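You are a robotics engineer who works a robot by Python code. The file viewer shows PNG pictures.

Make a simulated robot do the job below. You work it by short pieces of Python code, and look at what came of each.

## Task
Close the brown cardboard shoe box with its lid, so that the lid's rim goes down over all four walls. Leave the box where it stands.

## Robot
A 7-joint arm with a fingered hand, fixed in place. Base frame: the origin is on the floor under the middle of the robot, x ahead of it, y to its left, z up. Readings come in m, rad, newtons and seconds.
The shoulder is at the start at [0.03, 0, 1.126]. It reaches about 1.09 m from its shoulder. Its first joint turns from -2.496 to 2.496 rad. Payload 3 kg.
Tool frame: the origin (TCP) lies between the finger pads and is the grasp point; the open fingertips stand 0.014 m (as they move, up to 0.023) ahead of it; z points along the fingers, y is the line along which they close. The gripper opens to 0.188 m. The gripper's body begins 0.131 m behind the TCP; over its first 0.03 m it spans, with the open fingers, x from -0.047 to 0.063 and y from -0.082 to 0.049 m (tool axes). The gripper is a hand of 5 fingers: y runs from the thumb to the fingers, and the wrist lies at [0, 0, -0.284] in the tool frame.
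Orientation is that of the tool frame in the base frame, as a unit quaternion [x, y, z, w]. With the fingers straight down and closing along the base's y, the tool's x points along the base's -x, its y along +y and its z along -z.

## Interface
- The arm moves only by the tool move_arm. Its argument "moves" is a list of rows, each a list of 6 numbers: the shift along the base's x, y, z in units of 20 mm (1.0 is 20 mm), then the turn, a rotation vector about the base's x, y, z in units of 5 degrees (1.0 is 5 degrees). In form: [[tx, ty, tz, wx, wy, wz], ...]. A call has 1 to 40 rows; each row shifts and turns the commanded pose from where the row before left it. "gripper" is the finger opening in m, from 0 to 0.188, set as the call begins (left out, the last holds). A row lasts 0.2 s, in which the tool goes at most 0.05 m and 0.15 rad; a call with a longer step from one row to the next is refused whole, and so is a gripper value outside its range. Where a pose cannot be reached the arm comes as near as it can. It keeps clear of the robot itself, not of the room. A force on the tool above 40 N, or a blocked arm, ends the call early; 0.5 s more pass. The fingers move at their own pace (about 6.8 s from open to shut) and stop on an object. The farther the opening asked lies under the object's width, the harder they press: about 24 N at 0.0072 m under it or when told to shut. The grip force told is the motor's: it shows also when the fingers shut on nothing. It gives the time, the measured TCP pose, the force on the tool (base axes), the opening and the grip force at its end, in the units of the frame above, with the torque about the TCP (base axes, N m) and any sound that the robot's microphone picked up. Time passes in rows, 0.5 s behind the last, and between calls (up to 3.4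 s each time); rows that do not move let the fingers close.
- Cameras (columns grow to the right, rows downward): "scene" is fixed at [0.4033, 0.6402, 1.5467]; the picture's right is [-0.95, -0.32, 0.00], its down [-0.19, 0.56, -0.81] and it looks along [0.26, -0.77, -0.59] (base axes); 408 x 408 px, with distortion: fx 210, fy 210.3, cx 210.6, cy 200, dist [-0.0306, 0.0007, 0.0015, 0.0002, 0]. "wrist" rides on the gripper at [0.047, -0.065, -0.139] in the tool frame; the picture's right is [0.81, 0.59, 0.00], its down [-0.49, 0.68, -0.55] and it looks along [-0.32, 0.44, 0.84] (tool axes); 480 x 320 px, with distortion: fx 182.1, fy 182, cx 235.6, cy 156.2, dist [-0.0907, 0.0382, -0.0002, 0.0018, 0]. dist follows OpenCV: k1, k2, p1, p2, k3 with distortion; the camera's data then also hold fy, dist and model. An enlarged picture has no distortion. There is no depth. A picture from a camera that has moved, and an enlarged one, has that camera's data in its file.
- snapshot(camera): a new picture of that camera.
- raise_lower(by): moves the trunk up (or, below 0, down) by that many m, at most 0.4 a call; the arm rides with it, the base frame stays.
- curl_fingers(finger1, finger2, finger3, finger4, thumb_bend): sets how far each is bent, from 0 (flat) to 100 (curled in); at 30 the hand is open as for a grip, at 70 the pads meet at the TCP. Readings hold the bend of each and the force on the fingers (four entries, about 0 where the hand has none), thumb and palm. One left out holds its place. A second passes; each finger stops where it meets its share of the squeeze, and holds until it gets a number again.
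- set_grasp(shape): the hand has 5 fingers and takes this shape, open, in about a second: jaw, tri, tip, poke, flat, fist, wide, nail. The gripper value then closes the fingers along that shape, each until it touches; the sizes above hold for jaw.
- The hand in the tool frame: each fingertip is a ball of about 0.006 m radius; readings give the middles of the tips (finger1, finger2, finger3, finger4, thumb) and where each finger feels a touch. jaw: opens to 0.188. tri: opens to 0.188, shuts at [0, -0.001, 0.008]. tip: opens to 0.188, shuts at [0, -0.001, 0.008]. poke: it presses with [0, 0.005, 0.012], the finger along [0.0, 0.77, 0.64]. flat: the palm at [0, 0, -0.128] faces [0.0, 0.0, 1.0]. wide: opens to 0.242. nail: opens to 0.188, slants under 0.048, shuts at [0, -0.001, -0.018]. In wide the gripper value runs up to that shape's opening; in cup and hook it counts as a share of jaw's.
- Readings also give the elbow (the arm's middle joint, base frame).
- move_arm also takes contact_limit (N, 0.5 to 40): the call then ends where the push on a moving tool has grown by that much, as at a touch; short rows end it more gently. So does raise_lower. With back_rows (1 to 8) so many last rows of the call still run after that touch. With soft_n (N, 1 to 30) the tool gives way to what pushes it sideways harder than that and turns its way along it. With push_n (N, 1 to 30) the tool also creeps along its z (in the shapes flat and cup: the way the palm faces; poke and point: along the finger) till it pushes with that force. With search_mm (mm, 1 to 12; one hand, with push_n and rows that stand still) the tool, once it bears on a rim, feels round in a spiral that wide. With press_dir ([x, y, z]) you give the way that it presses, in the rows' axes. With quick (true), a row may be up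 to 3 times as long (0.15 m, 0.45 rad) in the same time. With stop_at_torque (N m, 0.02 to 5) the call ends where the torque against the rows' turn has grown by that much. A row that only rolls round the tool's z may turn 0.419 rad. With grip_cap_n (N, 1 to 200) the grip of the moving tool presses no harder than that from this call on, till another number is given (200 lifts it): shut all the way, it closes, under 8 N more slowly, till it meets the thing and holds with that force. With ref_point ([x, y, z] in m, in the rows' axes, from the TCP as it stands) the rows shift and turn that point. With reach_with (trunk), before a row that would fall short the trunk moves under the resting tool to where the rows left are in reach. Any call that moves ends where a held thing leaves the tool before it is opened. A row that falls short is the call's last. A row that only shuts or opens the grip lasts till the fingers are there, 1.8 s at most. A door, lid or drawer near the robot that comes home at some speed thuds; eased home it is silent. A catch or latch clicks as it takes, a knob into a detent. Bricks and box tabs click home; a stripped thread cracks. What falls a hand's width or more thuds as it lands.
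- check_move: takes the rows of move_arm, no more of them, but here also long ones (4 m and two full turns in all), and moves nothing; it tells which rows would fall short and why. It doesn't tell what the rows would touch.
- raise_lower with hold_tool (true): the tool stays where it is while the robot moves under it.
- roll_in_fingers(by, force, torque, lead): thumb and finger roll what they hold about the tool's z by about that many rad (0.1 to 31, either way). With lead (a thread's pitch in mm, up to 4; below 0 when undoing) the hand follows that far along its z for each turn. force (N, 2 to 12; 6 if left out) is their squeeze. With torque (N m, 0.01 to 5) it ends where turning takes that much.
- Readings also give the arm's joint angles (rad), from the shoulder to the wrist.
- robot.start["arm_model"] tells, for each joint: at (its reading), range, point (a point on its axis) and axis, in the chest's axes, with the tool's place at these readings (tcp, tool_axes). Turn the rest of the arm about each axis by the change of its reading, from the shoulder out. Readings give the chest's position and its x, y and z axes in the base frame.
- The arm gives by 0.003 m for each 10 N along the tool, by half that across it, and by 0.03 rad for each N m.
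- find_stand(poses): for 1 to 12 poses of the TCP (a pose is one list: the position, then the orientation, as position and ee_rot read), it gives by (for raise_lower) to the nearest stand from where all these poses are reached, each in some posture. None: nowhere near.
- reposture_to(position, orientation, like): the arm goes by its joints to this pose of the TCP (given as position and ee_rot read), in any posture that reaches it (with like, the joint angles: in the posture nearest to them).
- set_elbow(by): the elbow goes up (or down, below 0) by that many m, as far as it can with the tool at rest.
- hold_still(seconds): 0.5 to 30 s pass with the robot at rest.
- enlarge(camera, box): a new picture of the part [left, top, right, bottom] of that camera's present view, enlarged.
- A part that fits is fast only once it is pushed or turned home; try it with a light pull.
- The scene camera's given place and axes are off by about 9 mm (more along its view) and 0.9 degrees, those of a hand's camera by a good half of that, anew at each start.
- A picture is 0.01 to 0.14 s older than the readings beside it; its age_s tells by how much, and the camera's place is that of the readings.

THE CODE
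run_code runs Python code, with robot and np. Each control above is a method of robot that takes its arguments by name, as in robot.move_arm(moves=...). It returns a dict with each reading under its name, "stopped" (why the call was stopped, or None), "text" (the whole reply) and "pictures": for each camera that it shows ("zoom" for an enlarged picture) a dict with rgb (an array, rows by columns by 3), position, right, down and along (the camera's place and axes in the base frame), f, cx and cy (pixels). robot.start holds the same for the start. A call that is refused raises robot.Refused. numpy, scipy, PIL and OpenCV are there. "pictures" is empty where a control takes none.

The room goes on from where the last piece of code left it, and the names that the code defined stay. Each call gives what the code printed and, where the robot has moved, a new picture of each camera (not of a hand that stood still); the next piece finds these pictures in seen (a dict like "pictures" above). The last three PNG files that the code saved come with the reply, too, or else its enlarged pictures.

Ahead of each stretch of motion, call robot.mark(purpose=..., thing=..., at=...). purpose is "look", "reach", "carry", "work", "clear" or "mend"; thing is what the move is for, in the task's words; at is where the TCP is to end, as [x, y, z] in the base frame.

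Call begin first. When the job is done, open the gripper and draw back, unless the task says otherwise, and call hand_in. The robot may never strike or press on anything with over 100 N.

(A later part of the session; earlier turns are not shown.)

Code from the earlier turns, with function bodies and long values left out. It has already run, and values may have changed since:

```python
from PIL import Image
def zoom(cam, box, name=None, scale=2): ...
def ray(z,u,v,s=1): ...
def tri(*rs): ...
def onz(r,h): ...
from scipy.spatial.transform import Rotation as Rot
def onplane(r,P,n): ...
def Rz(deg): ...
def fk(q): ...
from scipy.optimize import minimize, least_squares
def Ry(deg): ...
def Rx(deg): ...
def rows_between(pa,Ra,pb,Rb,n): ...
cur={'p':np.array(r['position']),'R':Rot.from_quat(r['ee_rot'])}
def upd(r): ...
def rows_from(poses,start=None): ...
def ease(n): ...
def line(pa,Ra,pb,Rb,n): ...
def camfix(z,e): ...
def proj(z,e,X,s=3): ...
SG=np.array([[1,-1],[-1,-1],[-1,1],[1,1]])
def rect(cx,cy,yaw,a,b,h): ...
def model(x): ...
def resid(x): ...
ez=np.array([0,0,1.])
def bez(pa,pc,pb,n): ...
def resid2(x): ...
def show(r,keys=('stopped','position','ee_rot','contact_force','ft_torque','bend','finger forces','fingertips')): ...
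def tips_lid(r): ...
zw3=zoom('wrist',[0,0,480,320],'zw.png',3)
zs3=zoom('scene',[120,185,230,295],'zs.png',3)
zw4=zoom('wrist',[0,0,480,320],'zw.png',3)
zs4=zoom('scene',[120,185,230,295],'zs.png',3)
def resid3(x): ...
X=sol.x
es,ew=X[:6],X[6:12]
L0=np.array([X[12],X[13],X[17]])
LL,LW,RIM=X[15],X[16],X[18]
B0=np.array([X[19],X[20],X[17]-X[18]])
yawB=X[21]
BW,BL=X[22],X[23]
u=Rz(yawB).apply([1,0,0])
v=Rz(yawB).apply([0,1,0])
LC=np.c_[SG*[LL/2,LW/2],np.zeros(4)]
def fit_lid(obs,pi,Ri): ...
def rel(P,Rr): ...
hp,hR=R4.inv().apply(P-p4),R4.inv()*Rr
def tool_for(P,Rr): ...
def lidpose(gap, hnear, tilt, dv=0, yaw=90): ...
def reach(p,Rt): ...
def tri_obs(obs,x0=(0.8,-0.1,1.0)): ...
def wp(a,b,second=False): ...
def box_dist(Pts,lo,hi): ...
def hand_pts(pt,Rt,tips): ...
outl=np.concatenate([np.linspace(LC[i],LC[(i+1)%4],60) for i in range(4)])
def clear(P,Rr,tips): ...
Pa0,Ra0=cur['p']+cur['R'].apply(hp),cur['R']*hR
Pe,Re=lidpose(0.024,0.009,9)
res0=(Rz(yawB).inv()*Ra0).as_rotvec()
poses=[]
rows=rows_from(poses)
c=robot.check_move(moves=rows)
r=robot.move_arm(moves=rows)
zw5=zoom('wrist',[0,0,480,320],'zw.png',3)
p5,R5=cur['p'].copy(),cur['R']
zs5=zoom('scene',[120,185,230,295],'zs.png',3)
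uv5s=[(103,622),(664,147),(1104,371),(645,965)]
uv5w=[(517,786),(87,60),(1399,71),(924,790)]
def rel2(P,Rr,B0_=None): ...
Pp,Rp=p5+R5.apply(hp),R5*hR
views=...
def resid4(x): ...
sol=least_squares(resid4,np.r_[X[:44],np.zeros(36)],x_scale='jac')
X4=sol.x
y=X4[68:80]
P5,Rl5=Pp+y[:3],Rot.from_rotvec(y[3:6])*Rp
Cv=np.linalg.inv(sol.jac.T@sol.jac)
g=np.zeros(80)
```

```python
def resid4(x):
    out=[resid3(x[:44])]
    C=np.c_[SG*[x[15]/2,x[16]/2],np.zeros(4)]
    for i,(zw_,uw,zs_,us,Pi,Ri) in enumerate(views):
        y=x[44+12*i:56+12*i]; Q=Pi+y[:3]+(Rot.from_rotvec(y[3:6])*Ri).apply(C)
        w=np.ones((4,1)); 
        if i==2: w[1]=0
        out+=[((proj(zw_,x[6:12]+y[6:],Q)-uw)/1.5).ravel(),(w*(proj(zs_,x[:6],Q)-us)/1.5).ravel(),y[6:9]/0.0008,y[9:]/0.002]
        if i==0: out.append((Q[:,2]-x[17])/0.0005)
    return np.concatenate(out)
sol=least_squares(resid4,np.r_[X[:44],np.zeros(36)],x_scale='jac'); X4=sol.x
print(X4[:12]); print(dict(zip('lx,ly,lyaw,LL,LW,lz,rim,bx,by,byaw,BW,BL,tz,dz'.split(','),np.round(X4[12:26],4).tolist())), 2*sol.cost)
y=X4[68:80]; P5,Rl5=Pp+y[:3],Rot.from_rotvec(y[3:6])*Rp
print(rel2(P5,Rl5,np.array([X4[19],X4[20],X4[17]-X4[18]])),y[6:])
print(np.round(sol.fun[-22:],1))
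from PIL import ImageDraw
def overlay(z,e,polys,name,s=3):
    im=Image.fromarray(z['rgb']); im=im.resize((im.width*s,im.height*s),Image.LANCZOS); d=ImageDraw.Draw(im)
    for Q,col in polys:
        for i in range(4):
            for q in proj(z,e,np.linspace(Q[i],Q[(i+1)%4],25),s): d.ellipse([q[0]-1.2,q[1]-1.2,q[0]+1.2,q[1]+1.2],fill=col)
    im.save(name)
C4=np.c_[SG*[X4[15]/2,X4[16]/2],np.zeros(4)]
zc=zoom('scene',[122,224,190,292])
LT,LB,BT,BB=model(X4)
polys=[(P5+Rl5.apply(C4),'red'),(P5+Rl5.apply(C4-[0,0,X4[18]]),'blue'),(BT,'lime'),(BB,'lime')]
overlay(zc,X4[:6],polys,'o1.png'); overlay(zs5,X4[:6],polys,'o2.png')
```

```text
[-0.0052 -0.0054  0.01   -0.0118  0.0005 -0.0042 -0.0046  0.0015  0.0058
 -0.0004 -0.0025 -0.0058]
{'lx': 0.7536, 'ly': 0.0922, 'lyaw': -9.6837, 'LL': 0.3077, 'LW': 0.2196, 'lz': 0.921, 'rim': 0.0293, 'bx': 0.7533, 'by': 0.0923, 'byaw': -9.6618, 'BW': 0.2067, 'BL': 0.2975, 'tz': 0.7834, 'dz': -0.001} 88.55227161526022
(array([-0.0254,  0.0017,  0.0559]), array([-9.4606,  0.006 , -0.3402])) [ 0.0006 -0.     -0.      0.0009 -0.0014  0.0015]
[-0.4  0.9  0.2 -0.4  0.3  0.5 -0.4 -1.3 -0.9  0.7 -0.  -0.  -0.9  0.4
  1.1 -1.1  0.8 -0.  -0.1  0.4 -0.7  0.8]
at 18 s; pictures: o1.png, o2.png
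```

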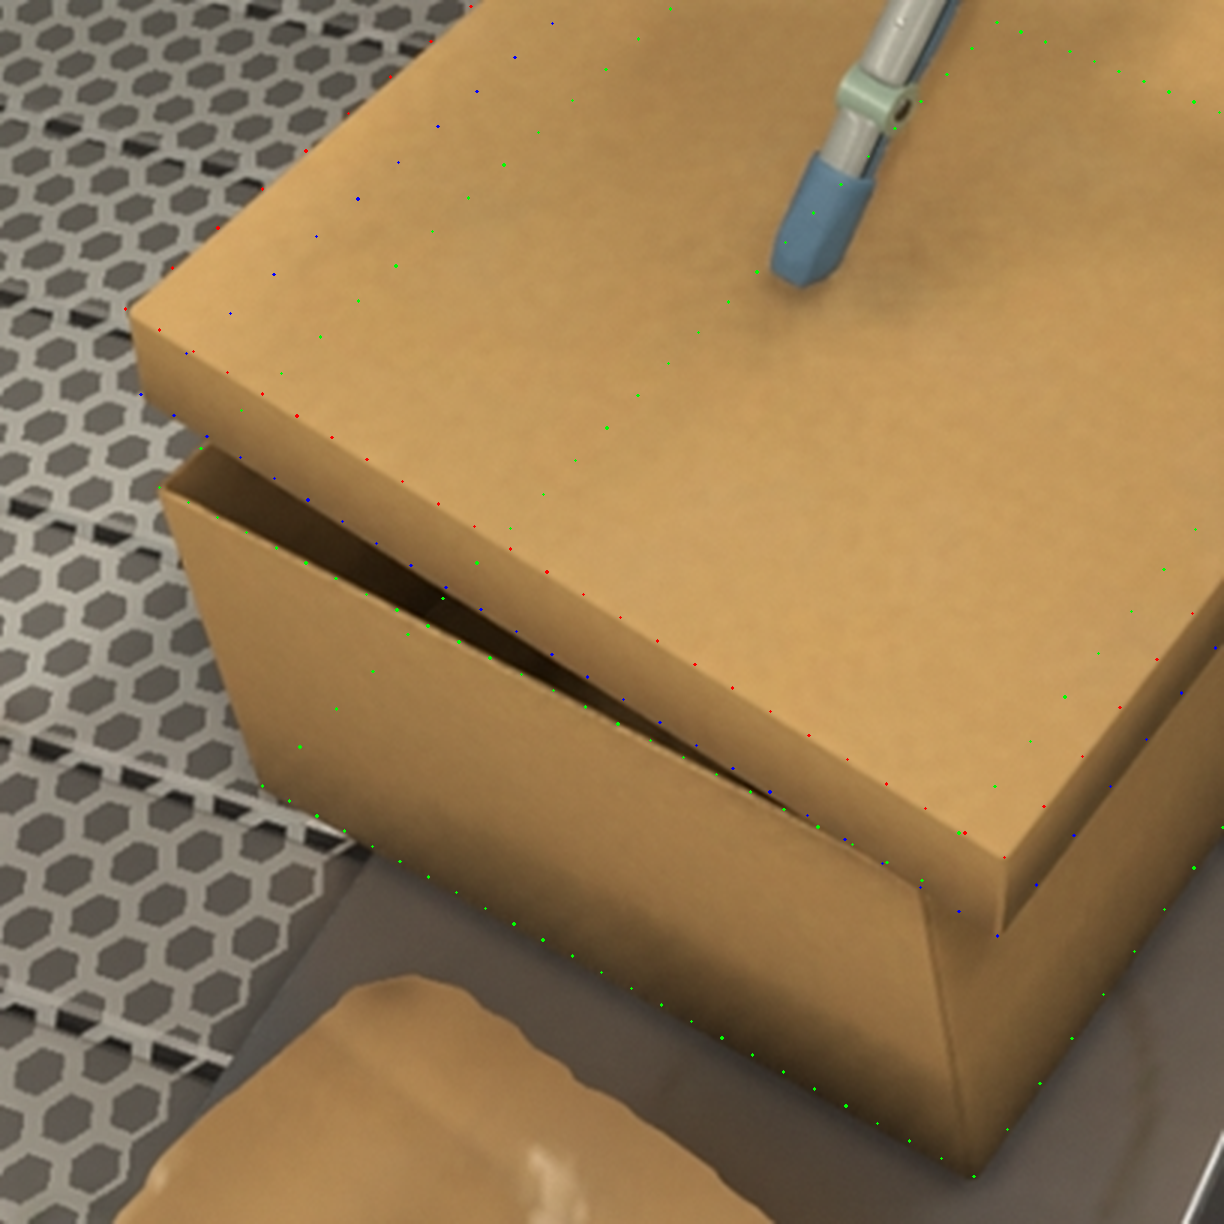

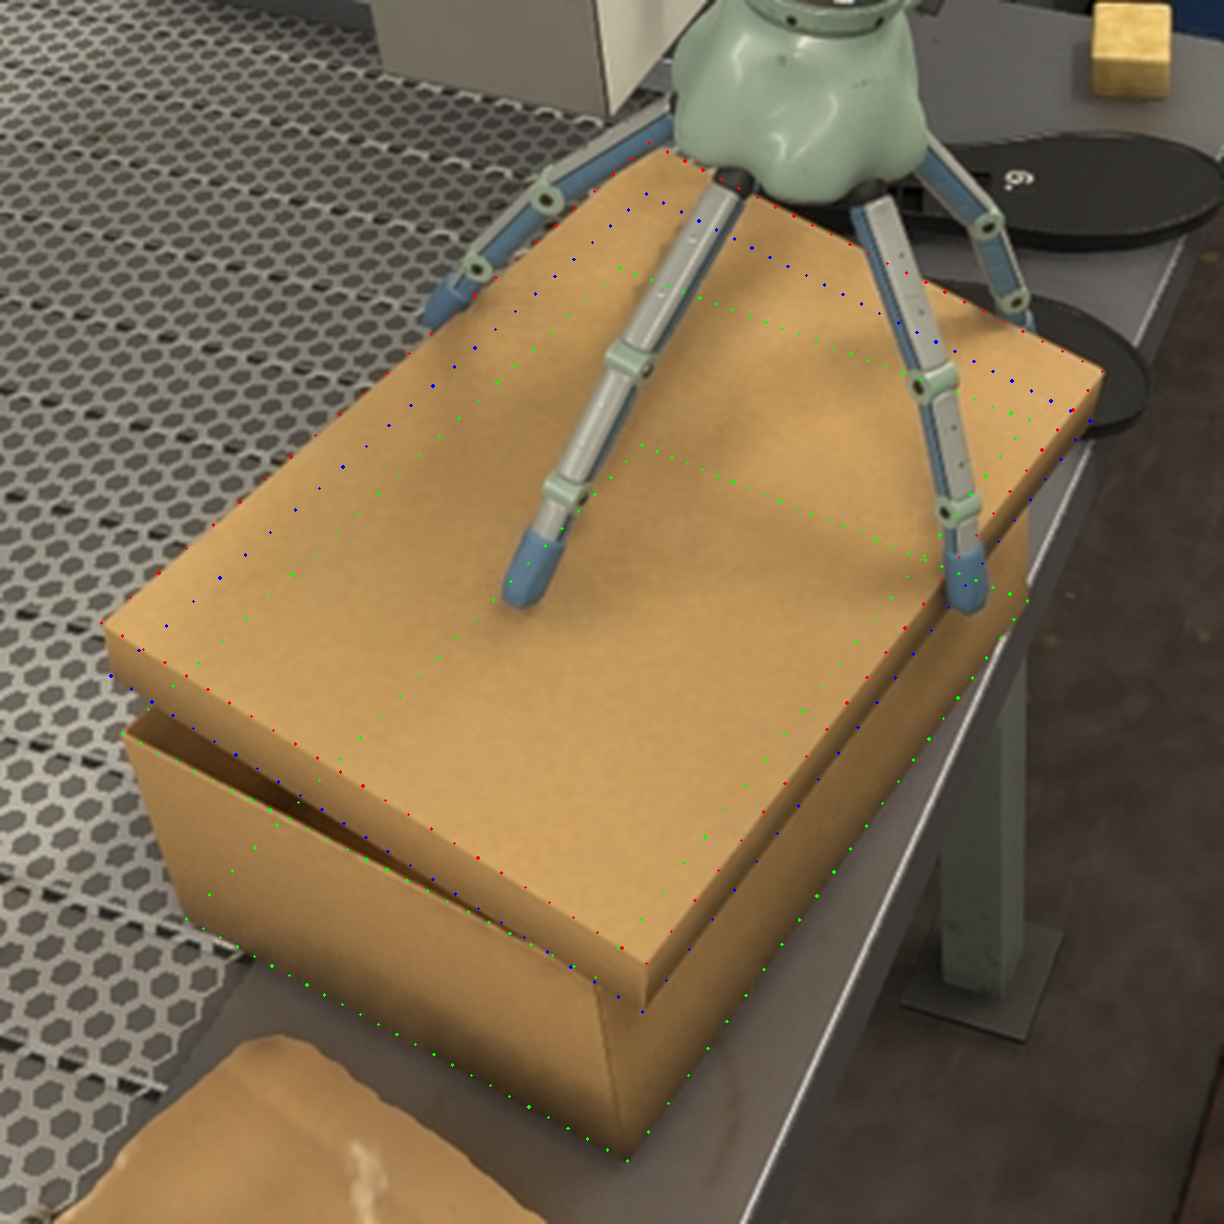

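```python
X=X4[:44]; es,ew=X[:6],X[6:12]; LL,LW,RIM=X[15],X[16],X[18]; LC=C4
B0=np.array([X[19],X[20],X[17]-X[18]]); yawB=X[21]; BW,BL=X[22],X[23]
u=Rz(yawB).apply([1,0,0]); v=Rz(yawB).apply([0,1,0])
Pn=B0-0.0252*u+0.0013*v+0.056*ez; Rn=Rz(yawB)*Rz(-0.2)*Ry(-9.3)*Rz(90)
hp,hR=R5.inv().apply(Pn-p5),R5.inv()*Rn
seq=[(0.024,0.007,9.3),(0.022,0.004,9.4),(0.0205,0.0,9.5),(0.019,-0.004,9.6),(0.0175,-0.008,9.7),(0.016,-0.012,9.8),(0.0145,-0.016,9.9),(0.013,-0.019,10)]
poses=[tool_for(*lidpose(*a)) for a in seq]
print([round(reach(*q),4) for q in poses])
rows=rows_from(poses); c=robot.check_move(moves=rows); print(c['text'])
robot.mark(purpose='carry',thing='lid of the shoe box',at=[float(a) for a in tool_for(*lidpose(0.003,-0.025,10.5))[0]])
if 'every row is in reach' in c['text']:
    r=robot.move_arm(moves=rows,contact_limit=2.5); upd(r); print(r['text'])
    Pp,Rp=cur['p']+cur['R'].apply(hp),cur['R']*hR; print(rel2(Pp,Rp),rel2(*lidpose(*seq[-1])))
    zw6=zoom('wrist',[0,0,480,320],'zw.png',3); p6,R6=cur['p'].copy(),cur['R']
    zs6=zoom('scene',[120,185,230,295]); zc6=zoom('scene',[122,224,190,292])
    polys=[(Pp+Rp.apply(LC),'red'),(Pp+Rp.apply(LC-[0,0,RIM]),'blue'),(BT,'lime'),(BB,'lime')]
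    overlay(zc6,es,polys,'o1.png'); overlay(zs6,es,polys,'o2.png')
```

```text
[np.float64(0.6347), np.float64(0.6361), np.float64(0.637), np.float64(0.6379), np.float64(0.6388), np.float64(0.6396), np.float64(0.6405), np.float64(0.6414)]
every row is in reach
fingertips at the last pose, as now bent (base frame): [[0.65, -0.056, 0.883], [0.622, 0.085, 0.891], [0.749, 0.168, 0.934], [0.852, 0.047, 0.93], [0.786, -0.078, 0.907]]
time: 19.8
position: [0.7316, 0.0294, 0.9025]
ee_rot: [-0.235, 0.967, 0.016, 0.097]
contact_force: [-0.8, 0.3, 0.1]
ft_torque: [-0.07, 0.04, -0.03]
opening: 0.1247
finger_force: 4.7
shape: fingers
bend: [18.0, 13.0, 0.0, 14.0, 9.0]
finger forces: [0.5, 4.1, 0.0, 4.1, 0.3, 0.0]
fingertips: [[0.1127, -0.0371, -0.0007], [0.0733, 0.1013, -0.0042], [-0.0838, 0.1157, -0.0172], [-0.118, -0.0388, -0.003], [0.0, -0.1184, -0.0008]]
touch: [[0.1025, -0.0299, -0.0238], [0.0679, 0.0957, -0.012], -, [-0.1101, -0.0349, -0.0135], -]
joint angles: [0.237, 0.567, -0.166, -0.035, 0.016, 0.468, -1.962]
elbow: [0.4729, -0.0145, 1.2549]
joints allow a turn about the tool's z of: [5.061, -1.047]
trunk travel left (down, up): [-0.234, 0.256]
chest position: [-0.0005, -0.0011, 1.2117]
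chest axes: [[1.0, 0.0, 0.0001], [0.0, 1.0, 0.0], [-0.0001, 0.0, 1.0]]
(array([-0.0133,  0.0013,  0.0276]), array([-9.5946,  0.2011,  0.2764])) (array([-0.0133,  0.    ,  0.0289]), array([-10.,   0.,  -0.]))
at 20 s; pictures: scene, wrist, zw.png, o1.png, o2.png
```

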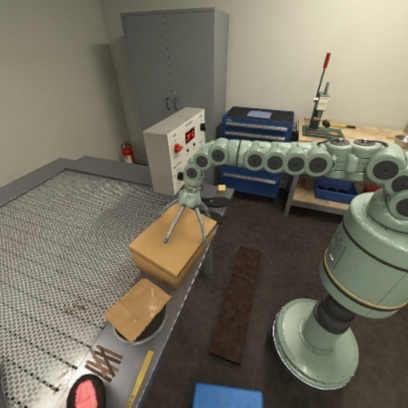

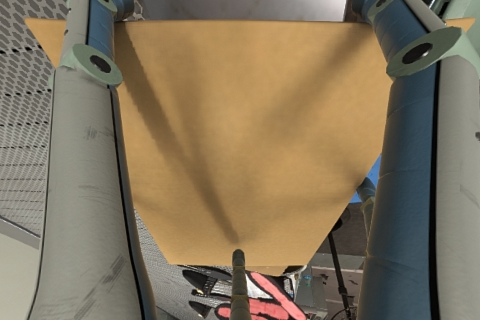

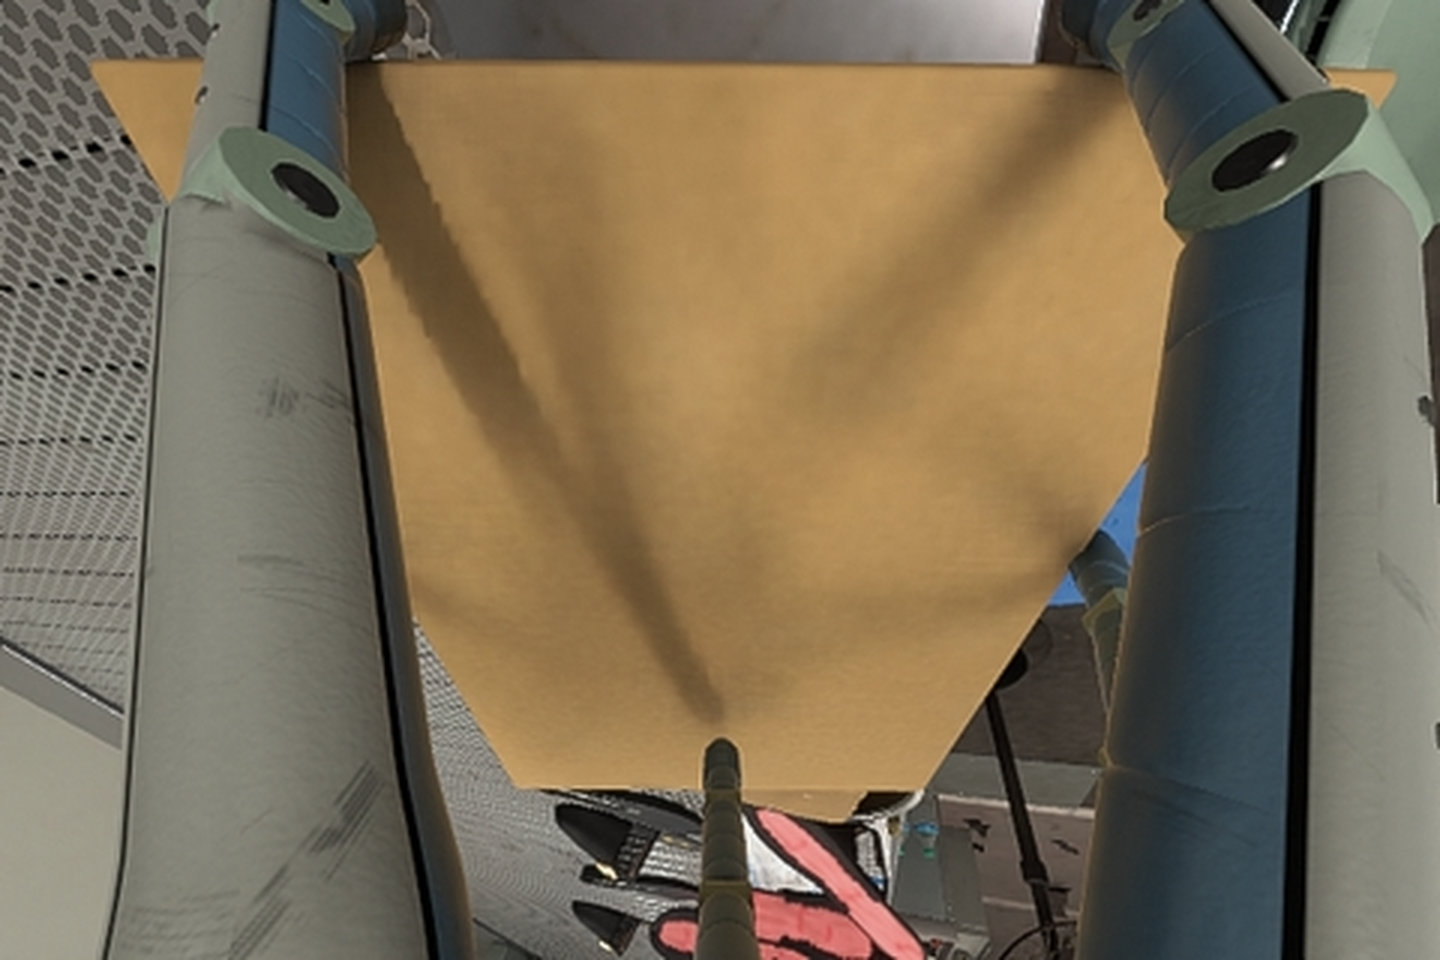

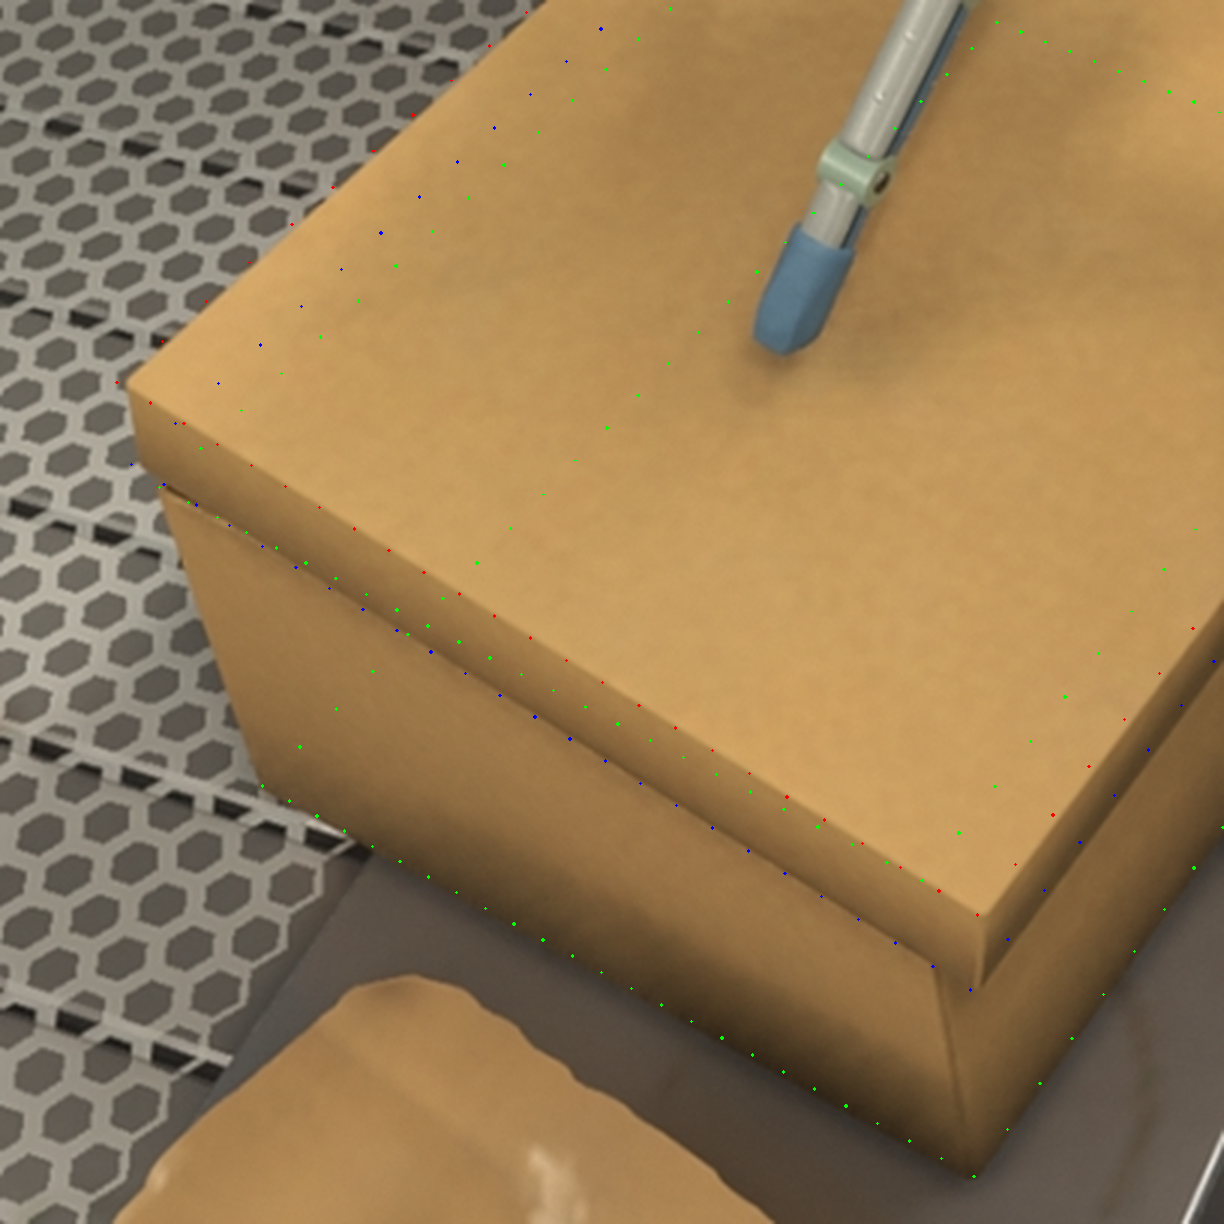

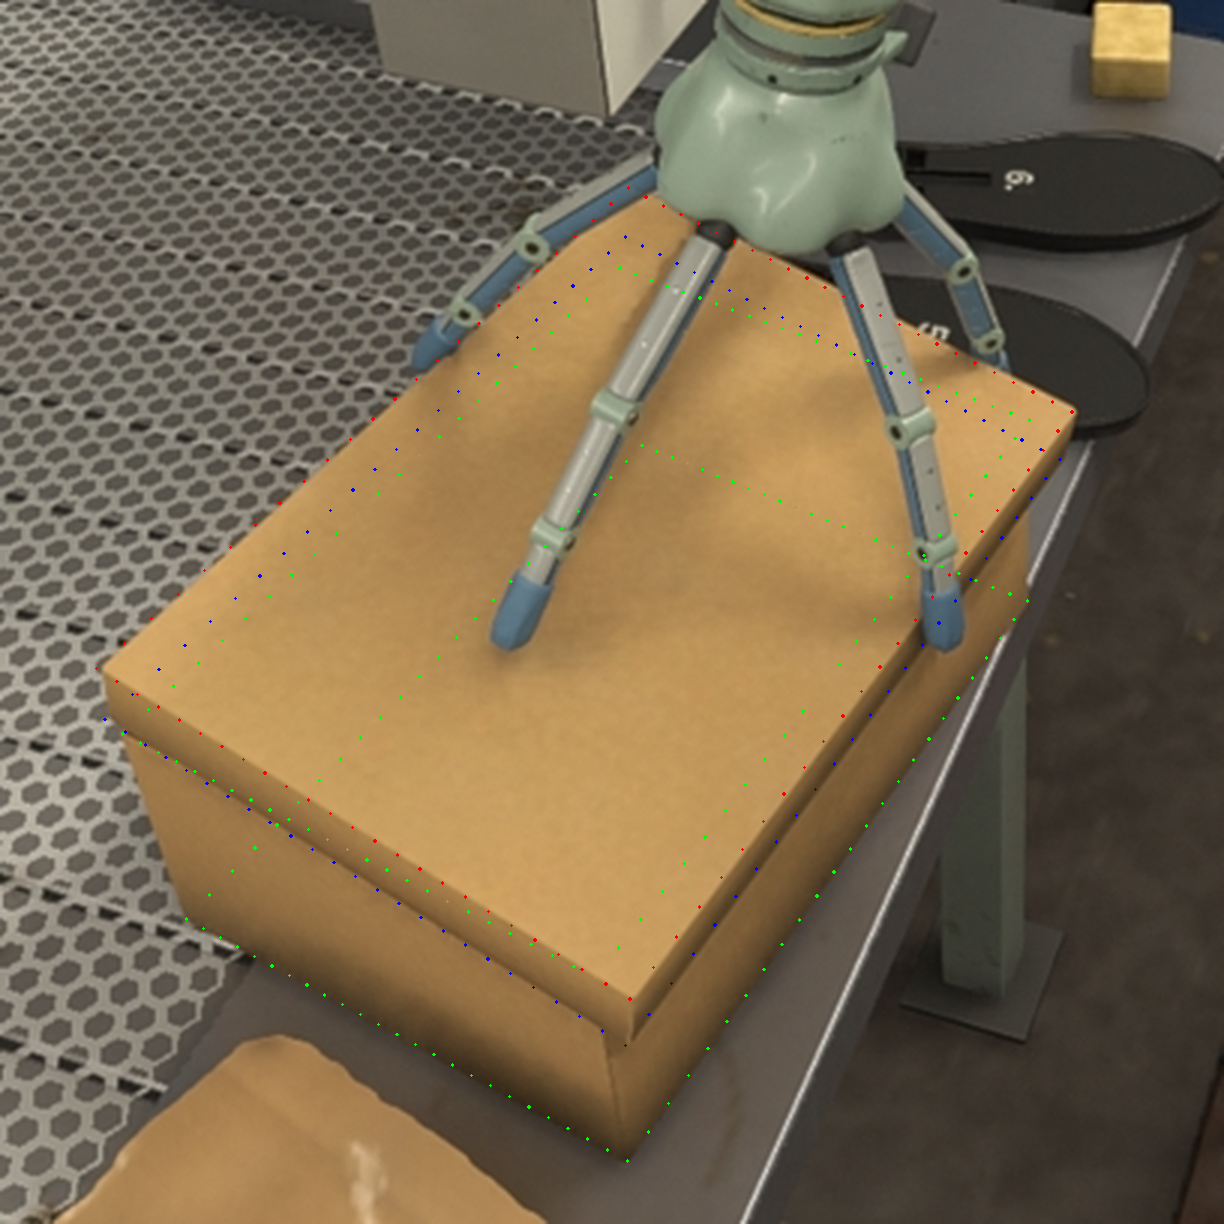

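```python
def fit_lid_prior(obs,pi,Ri,sp=0.001,sr=0.004):
    def f(y):
        P=pi+y[:3]; Rr=Rot.from_rotvec(y[3:])*Ri
        return np.concatenate([((proj(z,e,P+Rr.apply(pts))-np.array(uv))/sg).ravel() for z,e,pts,uv,sg in obs]+[y[:3]/sp,y[3:]/sr])
    s=least_squares(f,np.zeros(6)); return pi+s.x[:3],Rot.from_rotvec(s.x[3:])*Ri,s.fun
def rimc(P,Rr):
    Q=P+Rr.apply(LC-[0,0,RIM])-B0; return np.c_[np.abs(Q@u)-BW/2,np.abs(Q@v)-BL/2,Q[:,2]]
P6,Rl6,f=fit_lid_prior([(zs6,es,LC[[0,2,3]],[(101,667),(1076,411),(635,999)],1.5),(zc6,es,LC[[0,3]],[(125,381),(987,916)],2.5)],Pp,Rp)
print(rel2(P6,Rl6),np.round(f,1)); print(rimc(P6,Rl6))
hp,hR=R6.inv().apply(P6-p6),R6.inv()*Rl6
pt,Rt=tool_for(*lidpose(0.0025,-0.025,10.3)); print(reach(pt,Rt), pt-p6)
rows=rows_from(line(p6,R6,pt,Rt,5)); c=robot.check_move(moves=rows); print(c['text'])
if 'every row is in reach' in c['text']:
    r=robot.move_arm(moves=rows,contact_limit=2.5); upd(r); print(r['text'])
    Pp,Rp=cur['p']+cur['R'].apply(hp),cur['R']*hR; print(rel2(Pp,Rp)); print(rimc(Pp,Rp))
    p7,R7=cur['p'].copy(),cur['R']
    zs7=zoom('scene',[120,185,230,295]); zc7=zoom('scene',[122,224,190,292])
    polys=[(Pp+Rp.apply(LC),'red'),(Pp+Rp.apply(LC-[0,0,RIM]),'blue'),(BT,'lime'),(BB,'lime')]
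    overlay(zc7,es,polys,'o1.png'); overlay(zs7,es,polys,'o2.png')
```

```text
(array([-0.0146,  0.0004,  0.0278]), array([-9.7122,  0.1525,  0.2912])) [-0.   0.6 -0.1  0.3  0.  -0.2 -0.2  0.1 -0.5 -0.6 -1.4 -0.7  0.1 -0.3
 -0.5  0.1]
[[-0.0055  0.0061  0.0178]
 [-0.004   0.004   0.017 ]
 [ 0.0137  0.005  -0.0201]
 [ 0.0153  0.0051 -0.0192]]
0.6519121055315448 [ 0.0111 -0.0024 -0.0041]
every row is in reach
fingertips at the last pose, as now bent (base frame): [[0.661, -0.058, 0.879], [0.633, 0.083, 0.886], [0.761, 0.166, 0.93], [0.862, 0.044, 0.927], [0.797, -0.081, 0.904]]
time: 21.7
position: [0.7424, 0.0265, 0.901]
ee_rot: [-0.232, 0.968, 0.01, 0.1]
contact_force: [-0.3, -0.7, -0.4]
ft_torque: [-0.02, -0.01, 0.05]
opening: 0.1246
finger_force: 4.9
shape: fingers
bend: [18.0, 13.0, 0.0, 14.0, 9.0]
finger forces: [0.6, 4.3, 0.1, 3.9, 0.1, 0.1]
fingertips: [[0.1127, -0.0371, -0.0007], [0.0733, 0.1013, -0.0042], [-0.0838, 0.1157, -0.0172], [-0.118, -0.0388, -0.003], [0.0, -0.1184, -0.0008]]
touch: [[0.1036, -0.0305, -0.0246], [0.0676, 0.0956, -0.0119], -, [-0.1094, -0.0349, -0.0136], -]
joint angles: [0.066, 0.595, -0.049, -0.079, 0.038, 0.494, -2.012]
elbow: [0.478, -0.0046, 1.2354]
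joints allow a turn about the tool's z of: [5.061, -0.873]
trunk travel left (down, up): [-0.234, 0.256]
chest position: [-0.0005, -0.0011, 1.212]
chest axes: [[1.0, 0.0, 0.0001], [0.0, 1.0, 0.0], [-0.0001, 0.0, 1.0]]
(array([-0.0031, -0.0004,  0.0257]), array([-10.2747,  -0.3126,  -0.1409]))
[[ 0.0072  0.0043  0.0156]
 [ 0.0064  0.0059  0.0173]
 [ 0.0029  0.0055 -0.0219]
 [ 0.0022  0.0046 -0.0236]]
at 22 s; pictures: scene, wrist, o1.png, o2.png
```

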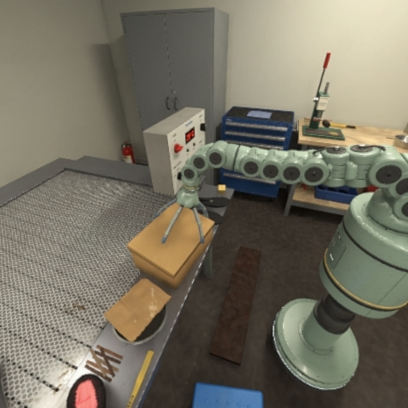

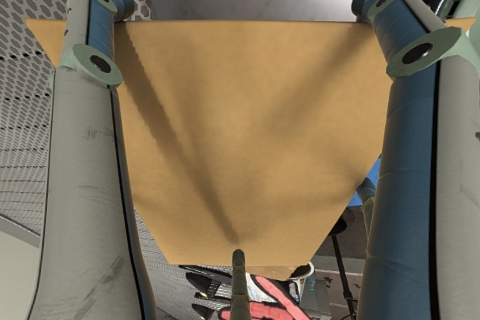

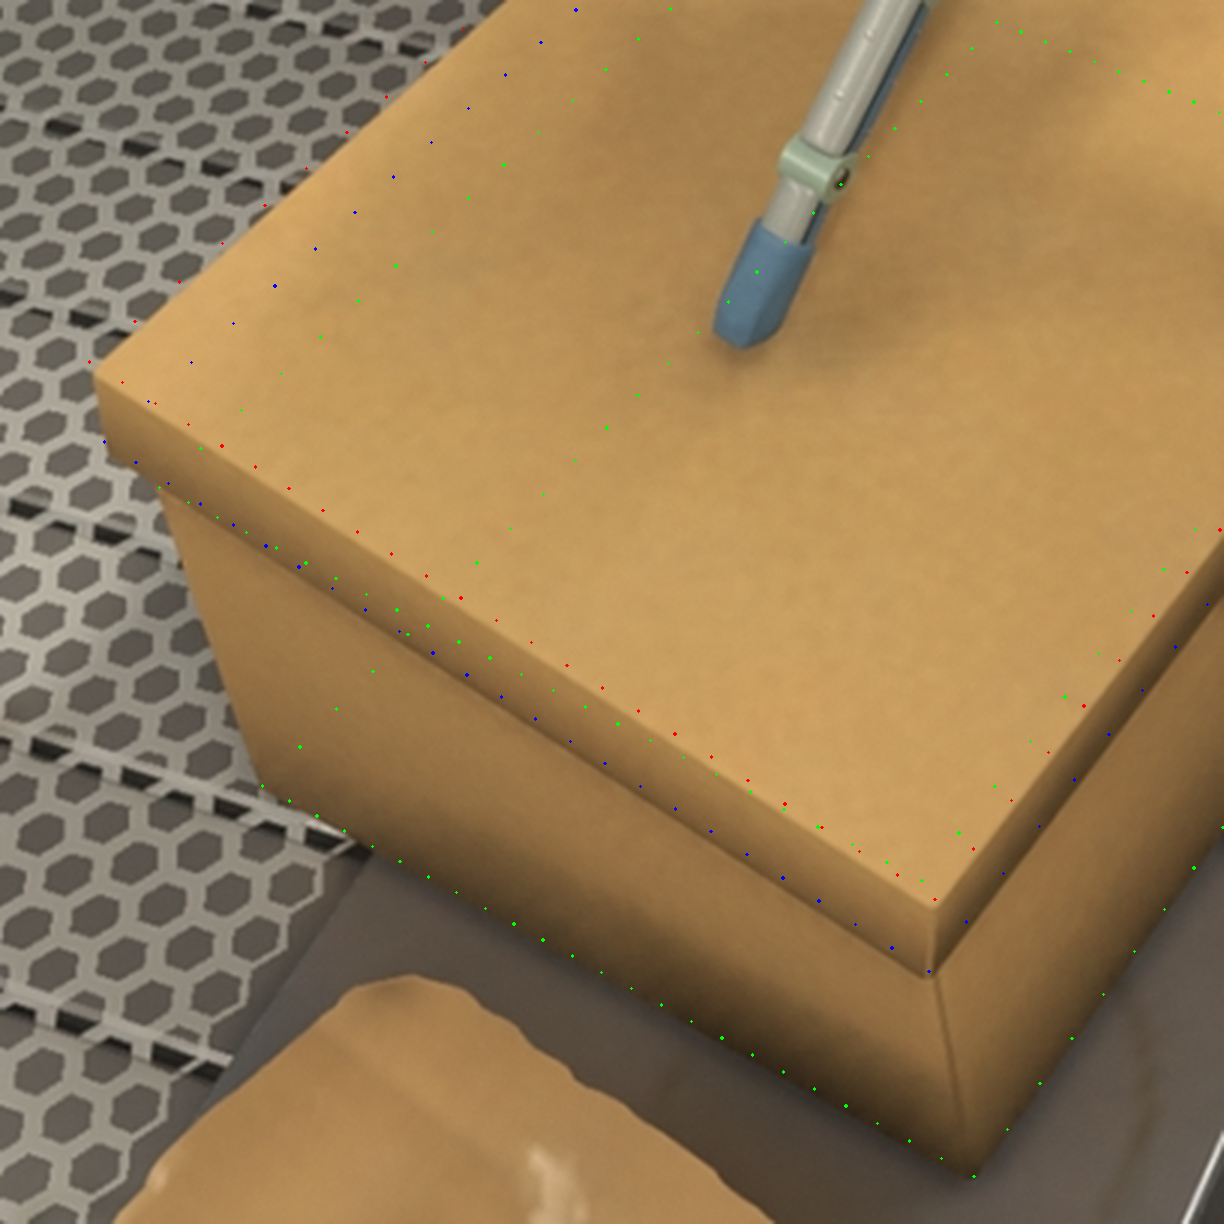

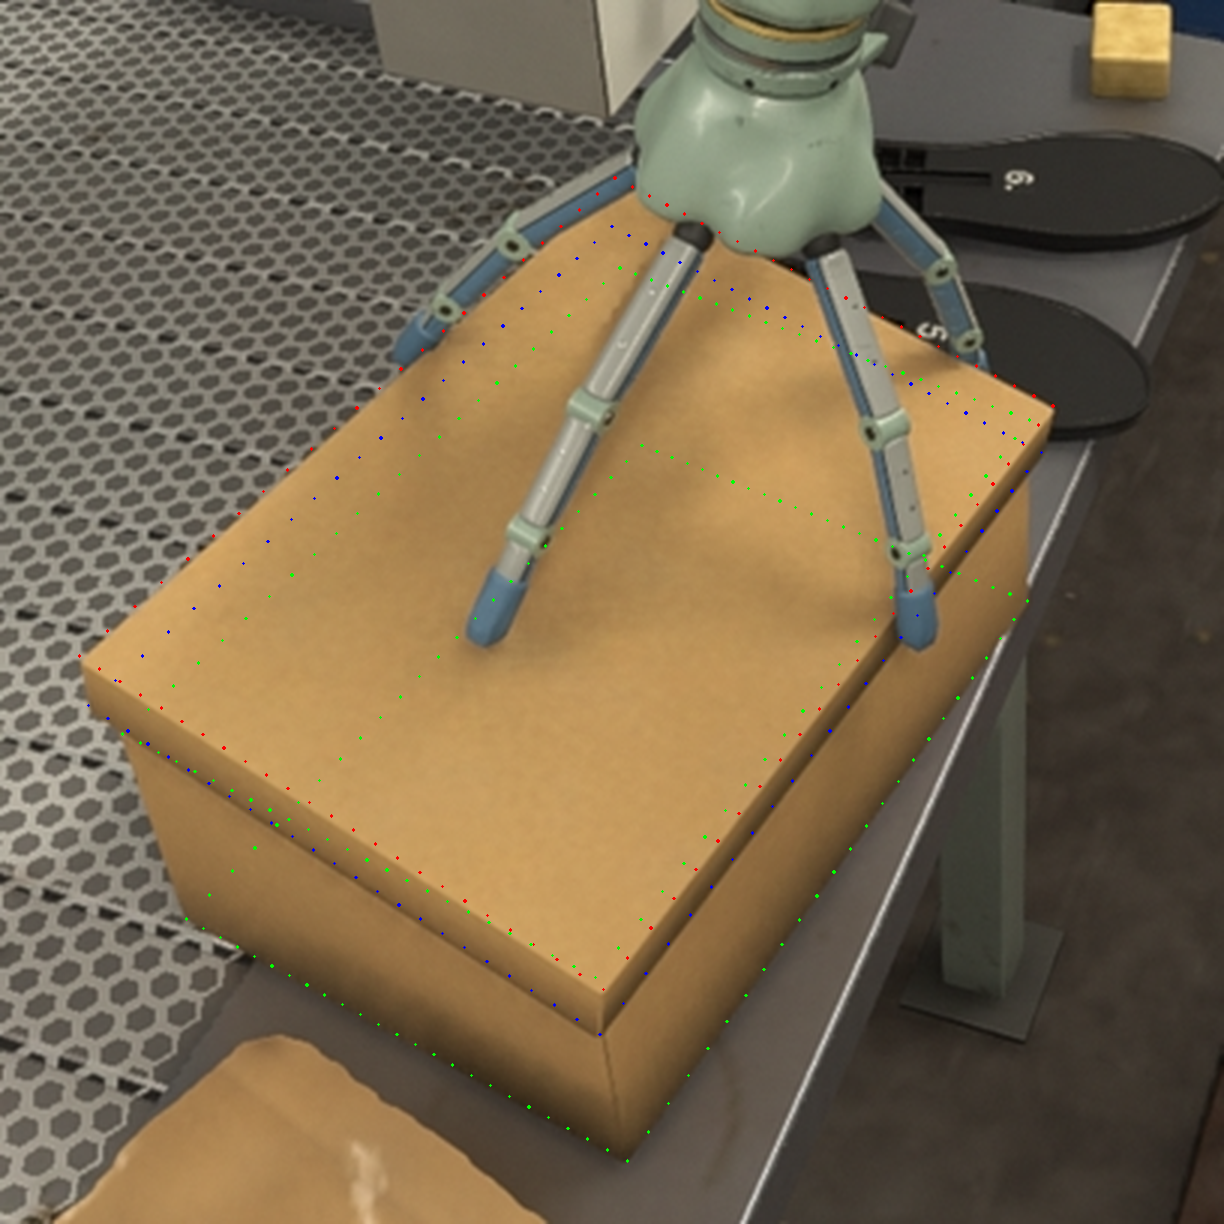

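```python
robot.mark(purpose='clear',thing='lid of the shoe box',at=[float(a) for a in cur['p']])
r=robot.curl_fingers(finger1=13,finger2=10,finger4=7,thumb_bend=13); upd(r); print(r['text'])
zs8=zoom('scene',[120,185,230,295]); zc8=zoom('scene',[122,224,190,292])
Pf,Rf=B0+0.002*ez,Rz(yawB+90)
polys=[(Pf+Rf.apply(LC),'red'),(Pf+Rf.apply(LC-[0,0,RIM]),'blue'),(BB,'lime')]
overlay(zc8,es,polys,'o1.png'); overlay(zs8,es,polys,'o2.png')
zw8=zoom('wrist',[0,0,480,320]); overlay(zw8,ew,polys[:1],'o3.png')
```

```text
time: 22.6
position: [0.7427, 0.0264, 0.9013]
ee_rot: [-0.231, 0.968, 0.01, 0.1]
contact_force: [-0.2, -0.1, 0.9]
mean force: [-0.15, 0.07, 0.02]
ft_torque: [0.02, -0.04, -0.01]
opening: 0.1323
finger_force: 0.0
shape: fingers
bend: [13.0, 9.0, 0.0, 6.0, 8.0]
finger forces: [0.0, 0.0, 0.0, 0.0, 0.0, 0.0]
fingertips: [[0.1197, -0.0392, -0.0046], [0.0767, 0.1049, -0.0081], [-0.0838, 0.1157, -0.0172], [-0.1273, -0.0421, -0.0109], [-0.0005, -0.1242, -0.0054]]
joint angles: [0.068, 0.595, -0.049, -0.079, 0.04, 0.494, -2.012]
elbow: [0.4792, -0.0044, 1.2358]
trunk travel left (down, up): [-0.234, 0.256]
chest position: [-0.0004, -0.0011, 1.212]
chest axes: [[1.0, 0.0, 0.0], [0.0, 1.0, 0.0], [0.0, 0.0, 1.0]]
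at 23 s; pictures: scene, wrist, o1.png, o2.png, o3.png
```

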